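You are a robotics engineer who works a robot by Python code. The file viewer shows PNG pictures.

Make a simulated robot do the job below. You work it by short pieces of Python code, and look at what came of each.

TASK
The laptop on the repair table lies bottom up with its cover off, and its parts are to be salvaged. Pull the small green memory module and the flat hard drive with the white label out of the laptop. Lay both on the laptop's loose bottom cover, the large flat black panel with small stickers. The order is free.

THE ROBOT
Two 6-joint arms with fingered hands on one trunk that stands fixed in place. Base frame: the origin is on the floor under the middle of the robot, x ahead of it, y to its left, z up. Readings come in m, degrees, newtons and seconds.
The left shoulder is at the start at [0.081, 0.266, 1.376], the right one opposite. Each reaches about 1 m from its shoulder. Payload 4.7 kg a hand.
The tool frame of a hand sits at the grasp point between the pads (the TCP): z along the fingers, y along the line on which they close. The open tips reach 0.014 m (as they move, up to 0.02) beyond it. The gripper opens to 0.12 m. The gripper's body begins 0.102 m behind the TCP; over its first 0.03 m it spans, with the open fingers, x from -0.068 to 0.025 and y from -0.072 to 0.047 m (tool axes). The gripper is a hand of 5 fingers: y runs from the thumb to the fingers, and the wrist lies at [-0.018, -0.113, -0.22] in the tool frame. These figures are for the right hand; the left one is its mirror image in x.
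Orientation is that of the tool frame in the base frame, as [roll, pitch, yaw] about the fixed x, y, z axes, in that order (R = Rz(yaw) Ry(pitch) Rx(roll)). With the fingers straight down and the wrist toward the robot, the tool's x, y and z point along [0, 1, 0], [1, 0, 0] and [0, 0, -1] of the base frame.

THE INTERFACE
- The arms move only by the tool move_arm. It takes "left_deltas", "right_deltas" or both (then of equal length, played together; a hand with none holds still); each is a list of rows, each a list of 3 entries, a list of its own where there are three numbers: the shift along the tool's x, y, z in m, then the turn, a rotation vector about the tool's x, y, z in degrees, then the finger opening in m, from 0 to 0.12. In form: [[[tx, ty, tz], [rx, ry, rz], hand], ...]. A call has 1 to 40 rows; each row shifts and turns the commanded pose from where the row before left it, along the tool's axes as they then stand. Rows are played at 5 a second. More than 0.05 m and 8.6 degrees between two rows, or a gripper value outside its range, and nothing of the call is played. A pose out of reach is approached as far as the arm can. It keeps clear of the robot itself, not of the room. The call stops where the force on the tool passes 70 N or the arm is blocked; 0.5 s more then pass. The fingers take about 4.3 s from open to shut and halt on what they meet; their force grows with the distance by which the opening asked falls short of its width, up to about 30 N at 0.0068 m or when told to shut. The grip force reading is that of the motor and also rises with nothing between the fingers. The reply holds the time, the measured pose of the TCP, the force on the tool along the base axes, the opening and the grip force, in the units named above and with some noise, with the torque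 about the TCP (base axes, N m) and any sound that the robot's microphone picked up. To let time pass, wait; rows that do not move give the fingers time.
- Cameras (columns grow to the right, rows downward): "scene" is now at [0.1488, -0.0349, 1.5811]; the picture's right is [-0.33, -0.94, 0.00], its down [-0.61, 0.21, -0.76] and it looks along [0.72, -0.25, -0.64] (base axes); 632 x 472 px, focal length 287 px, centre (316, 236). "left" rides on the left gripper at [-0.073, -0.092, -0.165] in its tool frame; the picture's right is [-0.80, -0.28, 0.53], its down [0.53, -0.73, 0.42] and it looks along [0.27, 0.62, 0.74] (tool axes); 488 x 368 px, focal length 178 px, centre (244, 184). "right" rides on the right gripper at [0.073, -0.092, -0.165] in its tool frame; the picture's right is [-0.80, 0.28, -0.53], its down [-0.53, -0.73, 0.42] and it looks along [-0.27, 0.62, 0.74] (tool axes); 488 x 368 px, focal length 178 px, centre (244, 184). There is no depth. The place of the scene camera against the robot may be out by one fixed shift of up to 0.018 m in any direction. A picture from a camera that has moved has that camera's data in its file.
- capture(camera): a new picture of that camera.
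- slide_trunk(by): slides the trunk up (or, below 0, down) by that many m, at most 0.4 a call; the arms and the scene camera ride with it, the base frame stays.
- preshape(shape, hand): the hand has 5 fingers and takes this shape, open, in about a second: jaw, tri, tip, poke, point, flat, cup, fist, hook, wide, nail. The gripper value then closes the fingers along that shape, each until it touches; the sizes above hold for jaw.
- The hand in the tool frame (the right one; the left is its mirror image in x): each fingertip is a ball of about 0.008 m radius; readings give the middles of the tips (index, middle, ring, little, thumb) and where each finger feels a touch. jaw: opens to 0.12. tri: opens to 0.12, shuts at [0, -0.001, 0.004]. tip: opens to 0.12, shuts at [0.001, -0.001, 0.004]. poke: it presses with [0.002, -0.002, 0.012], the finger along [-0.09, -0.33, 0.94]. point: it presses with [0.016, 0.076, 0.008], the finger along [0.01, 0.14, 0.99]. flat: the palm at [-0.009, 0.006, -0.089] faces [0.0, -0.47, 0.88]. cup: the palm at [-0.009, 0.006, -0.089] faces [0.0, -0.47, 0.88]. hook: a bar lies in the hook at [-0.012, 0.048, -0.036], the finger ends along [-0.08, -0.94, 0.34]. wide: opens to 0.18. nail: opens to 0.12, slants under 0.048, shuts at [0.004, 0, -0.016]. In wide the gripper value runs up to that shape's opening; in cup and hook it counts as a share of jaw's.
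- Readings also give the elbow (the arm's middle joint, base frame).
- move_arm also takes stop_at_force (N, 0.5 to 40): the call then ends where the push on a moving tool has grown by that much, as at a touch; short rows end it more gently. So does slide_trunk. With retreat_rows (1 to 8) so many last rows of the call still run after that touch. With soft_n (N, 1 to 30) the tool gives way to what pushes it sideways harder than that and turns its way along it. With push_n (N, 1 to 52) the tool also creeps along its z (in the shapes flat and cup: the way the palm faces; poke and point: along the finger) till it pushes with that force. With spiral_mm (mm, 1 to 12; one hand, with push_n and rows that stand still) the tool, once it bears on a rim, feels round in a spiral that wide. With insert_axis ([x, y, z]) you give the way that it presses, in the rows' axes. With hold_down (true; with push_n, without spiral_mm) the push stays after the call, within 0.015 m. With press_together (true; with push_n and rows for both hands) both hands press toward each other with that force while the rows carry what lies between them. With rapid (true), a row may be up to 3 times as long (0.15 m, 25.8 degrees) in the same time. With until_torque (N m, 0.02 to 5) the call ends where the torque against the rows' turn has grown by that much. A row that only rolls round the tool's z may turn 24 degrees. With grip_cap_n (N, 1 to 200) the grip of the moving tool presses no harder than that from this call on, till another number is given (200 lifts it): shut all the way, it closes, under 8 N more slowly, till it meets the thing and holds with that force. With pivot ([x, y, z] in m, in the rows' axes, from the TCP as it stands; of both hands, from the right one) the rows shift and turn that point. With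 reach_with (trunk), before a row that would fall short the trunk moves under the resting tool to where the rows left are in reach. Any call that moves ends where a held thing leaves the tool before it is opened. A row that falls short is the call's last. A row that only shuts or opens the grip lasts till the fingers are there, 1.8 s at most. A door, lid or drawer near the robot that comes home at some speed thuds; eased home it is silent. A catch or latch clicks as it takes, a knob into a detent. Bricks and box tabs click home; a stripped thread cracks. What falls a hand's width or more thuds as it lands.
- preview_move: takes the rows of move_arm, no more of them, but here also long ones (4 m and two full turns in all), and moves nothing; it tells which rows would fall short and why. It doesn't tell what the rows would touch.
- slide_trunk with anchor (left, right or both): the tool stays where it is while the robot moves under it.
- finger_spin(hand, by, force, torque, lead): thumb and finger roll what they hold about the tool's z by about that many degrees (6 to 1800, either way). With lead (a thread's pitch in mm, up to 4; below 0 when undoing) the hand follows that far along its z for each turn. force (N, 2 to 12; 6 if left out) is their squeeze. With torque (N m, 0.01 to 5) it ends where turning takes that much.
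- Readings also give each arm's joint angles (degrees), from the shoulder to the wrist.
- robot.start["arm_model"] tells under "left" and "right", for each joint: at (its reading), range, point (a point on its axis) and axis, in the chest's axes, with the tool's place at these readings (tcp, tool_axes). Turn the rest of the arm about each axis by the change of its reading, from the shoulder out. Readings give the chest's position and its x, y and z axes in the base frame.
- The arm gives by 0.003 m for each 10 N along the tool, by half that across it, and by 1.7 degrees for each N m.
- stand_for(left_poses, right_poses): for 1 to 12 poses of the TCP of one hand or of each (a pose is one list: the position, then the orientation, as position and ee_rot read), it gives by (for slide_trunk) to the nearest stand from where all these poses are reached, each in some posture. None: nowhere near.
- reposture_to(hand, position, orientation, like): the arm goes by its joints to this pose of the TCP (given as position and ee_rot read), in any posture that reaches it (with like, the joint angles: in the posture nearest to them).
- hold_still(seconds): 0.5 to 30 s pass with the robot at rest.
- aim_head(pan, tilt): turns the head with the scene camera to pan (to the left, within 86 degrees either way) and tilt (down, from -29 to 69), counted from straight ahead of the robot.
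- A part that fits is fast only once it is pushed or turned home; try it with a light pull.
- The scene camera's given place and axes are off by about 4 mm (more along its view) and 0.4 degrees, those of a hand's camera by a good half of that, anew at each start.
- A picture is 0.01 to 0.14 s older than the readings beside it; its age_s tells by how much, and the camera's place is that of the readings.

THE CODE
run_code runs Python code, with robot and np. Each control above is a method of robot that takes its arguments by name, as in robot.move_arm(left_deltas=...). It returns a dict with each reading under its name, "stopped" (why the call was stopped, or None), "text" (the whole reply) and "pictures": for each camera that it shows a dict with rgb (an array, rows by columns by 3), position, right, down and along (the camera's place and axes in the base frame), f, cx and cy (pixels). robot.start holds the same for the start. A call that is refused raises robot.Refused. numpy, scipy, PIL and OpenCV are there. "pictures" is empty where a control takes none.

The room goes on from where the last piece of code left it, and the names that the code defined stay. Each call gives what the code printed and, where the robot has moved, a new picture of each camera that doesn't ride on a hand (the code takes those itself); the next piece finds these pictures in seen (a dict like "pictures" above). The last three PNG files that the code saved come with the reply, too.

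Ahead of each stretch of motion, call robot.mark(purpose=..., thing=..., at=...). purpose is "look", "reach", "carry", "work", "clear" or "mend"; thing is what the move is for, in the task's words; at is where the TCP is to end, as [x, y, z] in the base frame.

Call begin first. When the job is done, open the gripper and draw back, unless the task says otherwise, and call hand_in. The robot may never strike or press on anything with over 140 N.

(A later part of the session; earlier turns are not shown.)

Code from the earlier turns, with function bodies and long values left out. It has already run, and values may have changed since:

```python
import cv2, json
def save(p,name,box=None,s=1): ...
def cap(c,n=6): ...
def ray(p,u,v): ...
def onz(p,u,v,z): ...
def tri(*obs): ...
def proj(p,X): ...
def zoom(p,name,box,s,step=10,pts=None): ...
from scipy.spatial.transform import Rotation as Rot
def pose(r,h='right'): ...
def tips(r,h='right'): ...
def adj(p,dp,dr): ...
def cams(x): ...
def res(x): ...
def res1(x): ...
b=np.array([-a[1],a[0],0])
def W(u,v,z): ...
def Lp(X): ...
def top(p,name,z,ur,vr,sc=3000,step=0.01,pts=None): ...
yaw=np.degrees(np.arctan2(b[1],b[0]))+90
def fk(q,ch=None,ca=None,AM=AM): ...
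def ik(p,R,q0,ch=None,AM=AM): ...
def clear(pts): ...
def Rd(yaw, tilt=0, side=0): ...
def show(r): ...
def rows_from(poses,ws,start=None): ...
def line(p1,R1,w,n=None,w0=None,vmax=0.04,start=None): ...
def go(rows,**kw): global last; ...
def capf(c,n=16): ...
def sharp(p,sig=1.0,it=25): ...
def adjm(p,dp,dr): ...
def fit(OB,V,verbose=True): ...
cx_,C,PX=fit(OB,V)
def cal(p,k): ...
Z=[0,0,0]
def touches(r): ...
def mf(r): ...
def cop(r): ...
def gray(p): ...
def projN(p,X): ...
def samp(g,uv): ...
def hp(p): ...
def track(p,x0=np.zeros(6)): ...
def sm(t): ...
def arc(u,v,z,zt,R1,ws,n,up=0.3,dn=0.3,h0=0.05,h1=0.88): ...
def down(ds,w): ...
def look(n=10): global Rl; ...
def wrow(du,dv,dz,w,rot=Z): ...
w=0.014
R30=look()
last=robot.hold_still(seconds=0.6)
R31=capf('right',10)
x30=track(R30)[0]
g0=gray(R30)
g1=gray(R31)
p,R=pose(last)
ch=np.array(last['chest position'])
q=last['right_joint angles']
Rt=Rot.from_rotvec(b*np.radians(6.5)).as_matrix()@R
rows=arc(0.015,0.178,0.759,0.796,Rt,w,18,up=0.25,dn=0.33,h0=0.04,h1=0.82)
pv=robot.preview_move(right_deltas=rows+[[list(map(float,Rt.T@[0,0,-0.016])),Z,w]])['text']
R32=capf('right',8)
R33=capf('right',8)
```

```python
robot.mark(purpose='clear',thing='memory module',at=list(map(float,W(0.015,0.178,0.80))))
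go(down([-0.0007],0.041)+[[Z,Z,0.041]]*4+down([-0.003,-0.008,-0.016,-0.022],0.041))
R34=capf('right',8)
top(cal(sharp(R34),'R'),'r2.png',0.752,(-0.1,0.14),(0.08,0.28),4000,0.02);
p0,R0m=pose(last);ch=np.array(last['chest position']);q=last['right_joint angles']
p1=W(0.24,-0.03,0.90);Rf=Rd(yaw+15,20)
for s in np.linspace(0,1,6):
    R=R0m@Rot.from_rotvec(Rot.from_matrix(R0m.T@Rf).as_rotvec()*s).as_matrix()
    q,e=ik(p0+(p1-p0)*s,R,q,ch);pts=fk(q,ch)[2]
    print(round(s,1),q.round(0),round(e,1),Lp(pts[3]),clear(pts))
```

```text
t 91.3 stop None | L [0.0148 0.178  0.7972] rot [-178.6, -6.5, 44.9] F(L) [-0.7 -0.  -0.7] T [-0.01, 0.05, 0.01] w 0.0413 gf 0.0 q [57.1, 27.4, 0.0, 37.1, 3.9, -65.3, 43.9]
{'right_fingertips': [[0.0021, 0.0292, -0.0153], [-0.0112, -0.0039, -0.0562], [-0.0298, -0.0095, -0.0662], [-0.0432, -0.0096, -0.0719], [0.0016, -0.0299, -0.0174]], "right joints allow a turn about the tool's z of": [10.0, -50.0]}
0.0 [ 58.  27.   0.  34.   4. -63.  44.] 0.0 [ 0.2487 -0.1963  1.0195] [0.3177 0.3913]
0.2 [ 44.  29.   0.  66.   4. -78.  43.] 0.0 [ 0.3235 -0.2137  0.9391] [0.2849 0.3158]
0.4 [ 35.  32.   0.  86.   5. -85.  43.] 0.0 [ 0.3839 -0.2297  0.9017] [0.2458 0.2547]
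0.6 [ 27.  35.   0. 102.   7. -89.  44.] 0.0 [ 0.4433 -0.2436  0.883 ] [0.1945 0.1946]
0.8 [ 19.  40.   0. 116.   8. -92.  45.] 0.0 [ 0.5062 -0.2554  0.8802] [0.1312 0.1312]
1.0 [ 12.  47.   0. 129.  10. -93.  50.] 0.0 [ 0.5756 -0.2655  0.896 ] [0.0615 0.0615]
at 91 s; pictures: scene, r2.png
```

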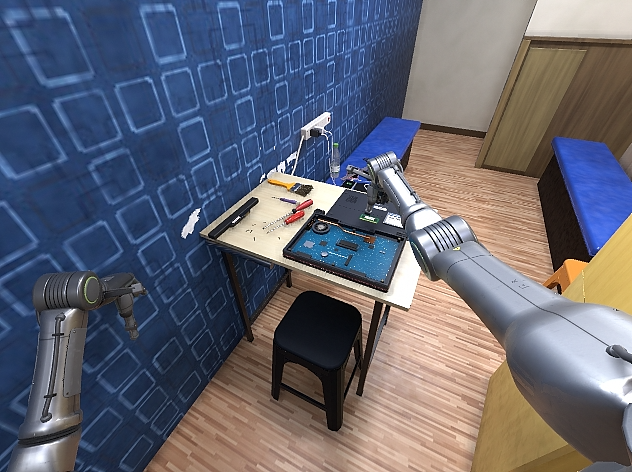

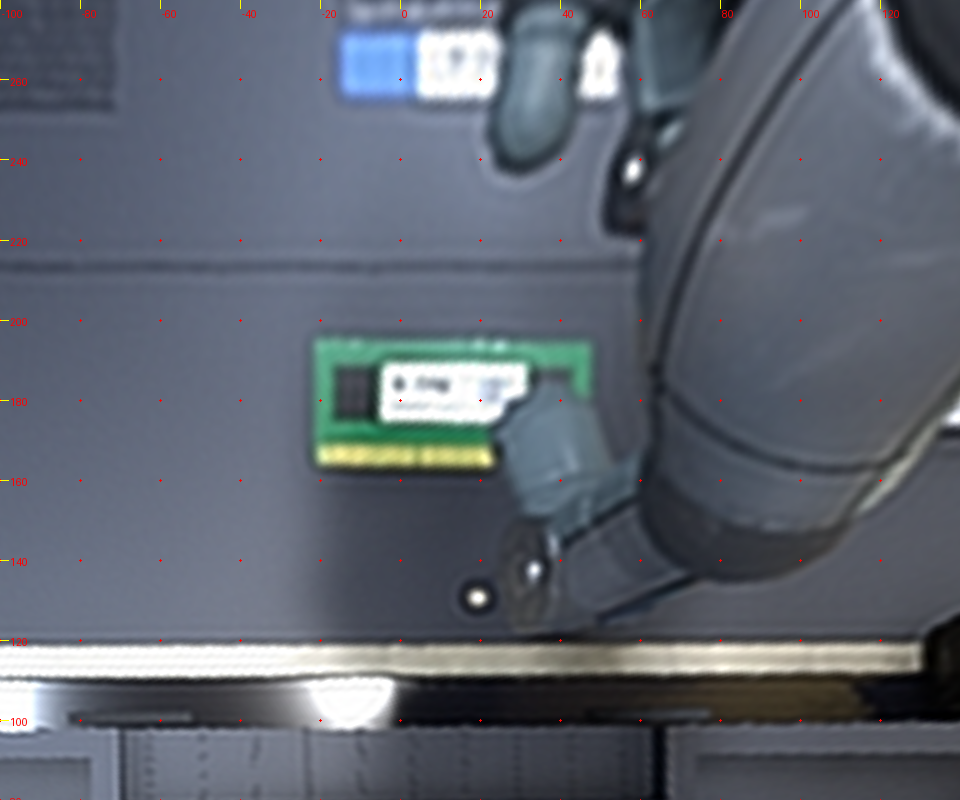

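```python
p1=W(0.02,-0.12,0.91);Rf=Rd(yaw,18);q=last['right_joint angles'];mc=9
for s in np.linspace(0,1,6):
    R=R0m@Rot.from_rotvec(Rot.from_matrix(R0m.T@Rf).as_rotvec()*s).as_matrix()
    q,e=ik(p0+(p1-p0)*s,R,q,ch);pts=fk(q,ch)[2];mc=min(mc,clear(pts).min())
    print(round(s,1),q.round(0),round(e,1),Lp(pts[3]),clear(pts))
rows=line(p1,Rf,0.11,w0=0.035);rows[0][2]=0.041
pv=robot.preview_move(right_deltas=rows)['text'];print(pv)
assert mc>0.2 and 'every row' in pv
robot.mark(purpose='clear',thing='memory module',at=list(map(float,p1)))
go(rows)
R35=capf('right',8);S35=capf('scene',6)
save(sharp(R35),'r.png',None,2)
top(cal(S35,'S'),'s.png',0.752,(-0.52,0.26),(-0.18,0.37),1500,0.04);
top(C['S0'],'s0.png',0.752,(-0.52,0.26),(-0.18,0.37),1500,0.04);
```

```text
0.0 [ 58.  27.   0.  34.   4. -63.  44.] 0.0 [ 0.2487 -0.1963  1.0195] [0.3177 0.3913]
0.2 [ 48.  25.   0.  63.  -2. -80.  47.] 0.0 [ 0.2796 -0.2251  0.9457] [0.3097 0.359 ]
0.4 [ 42.  20.   0.  80.  -9. -90.  47.] 0.0 [ 0.2842 -0.2569  0.9044] [0.3138 0.353 ]
0.6 [ 39.  15.   0.  94. -19. -98.  44.] 0.0 [ 0.2728 -0.2954  0.8735] [0.3272 0.3654]
0.8 [  36.    7.    0.  104.  -30. -102.   38.] 0.0 [ 0.2483 -0.3453  0.8495] [0.3459 0.3966]
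1.0 [  34.   -3.    0.  113.  -44. -103.   29.] 0.0 [ 0.2144 -0.4124  0.8343] [0.3554 0.4469]
every row is in reach
right fingertips at the last pose, as now bent (base frame): [[0.697, -0.299, 0.933], [0.657, -0.276, 0.961], [0.638, -0.284, 0.969], [0.627, -0.291, 0.975], [0.658, -0.258, 0.916]]
t 95.1 stop None | L [ 0.0193 -0.1188  0.91  ] rot [161.9, 0.0, 44.5] F(L) [ 0.4 -0.3 -0.4] T [0.0, 0.02, -0.04] w 0.1125 gf 0.2 q [34.3, -3.7, 0.0, 113.3, -45.2, -102.5, 28.9]
{'right_fingertips': [[0.0002, 0.0642, 0.0056], [-0.0112, -0.0039, -0.0562], [-0.0298, -0.0095, -0.0662], [-0.0432, -0.0096, -0.0719], [0.0, -0.0645, 0.0042]], "right joints allow a turn about the tool's z of": [30.0, -130.0]}
at 95 s; pictures: scene, r.png, s.png, s0.png
```

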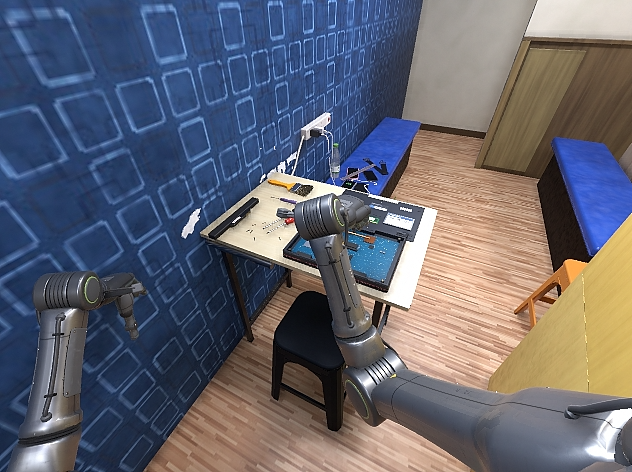

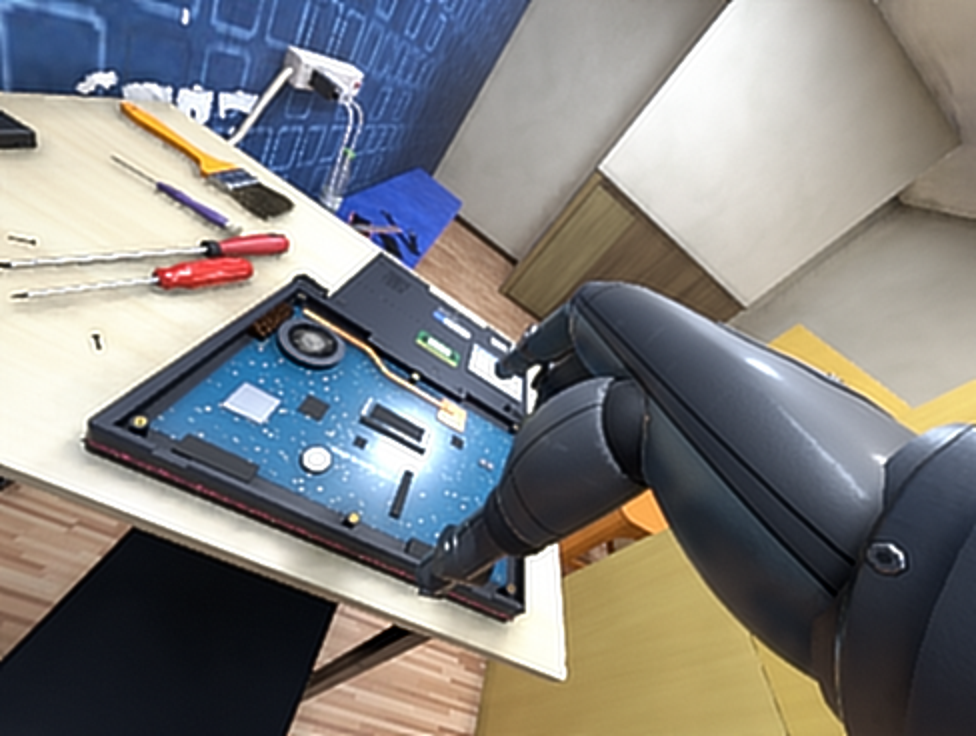

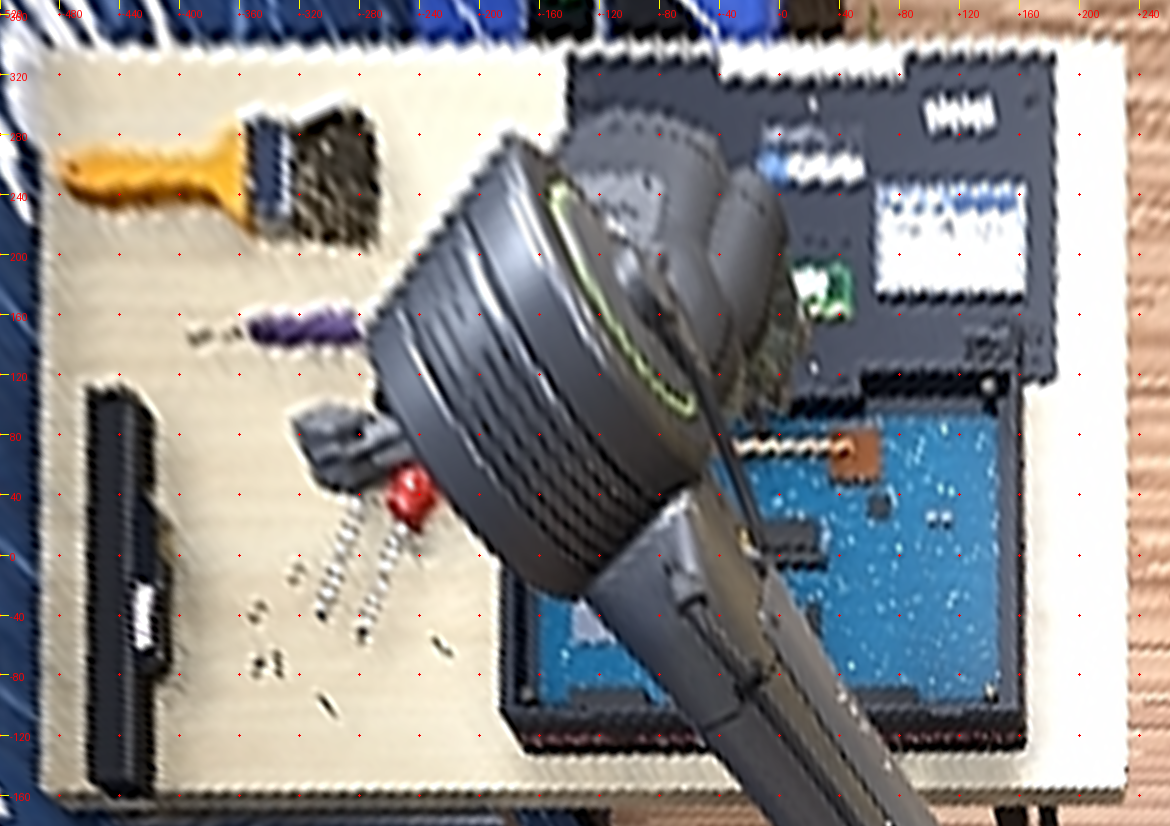

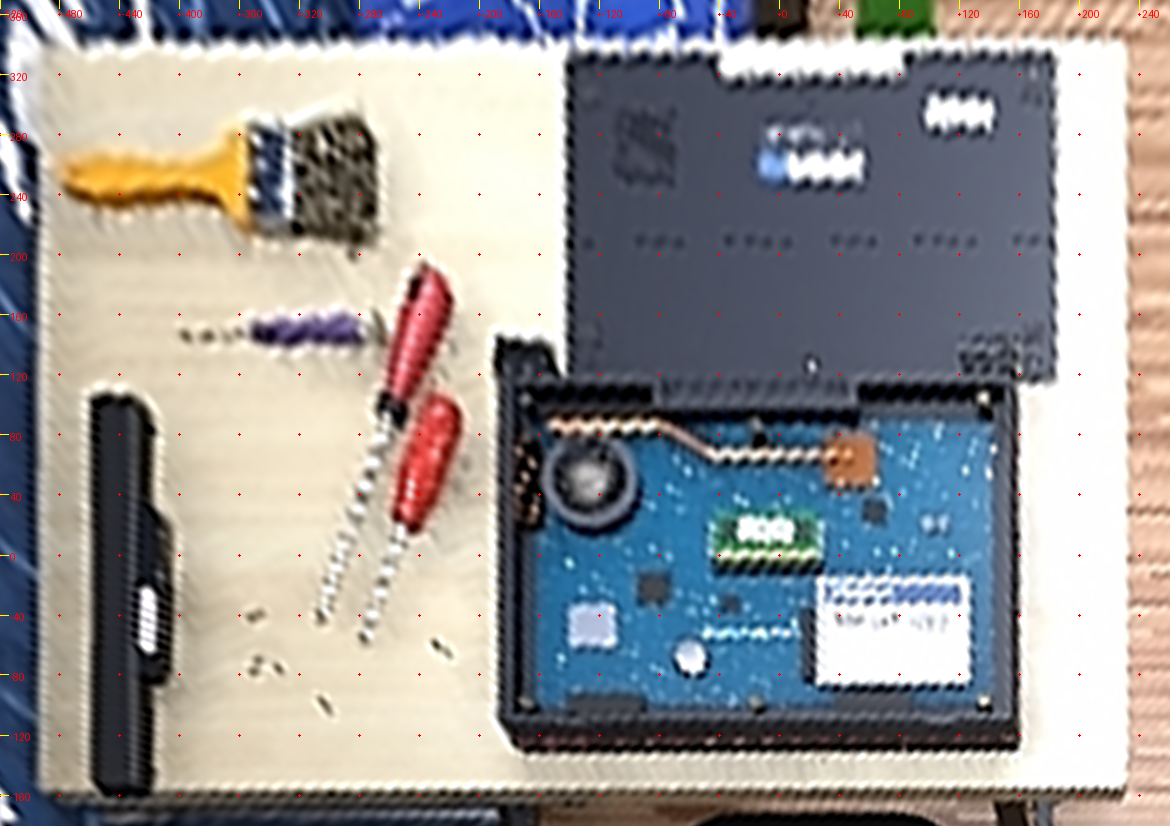

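Request:
hand_in()

```text
Handed in.
```

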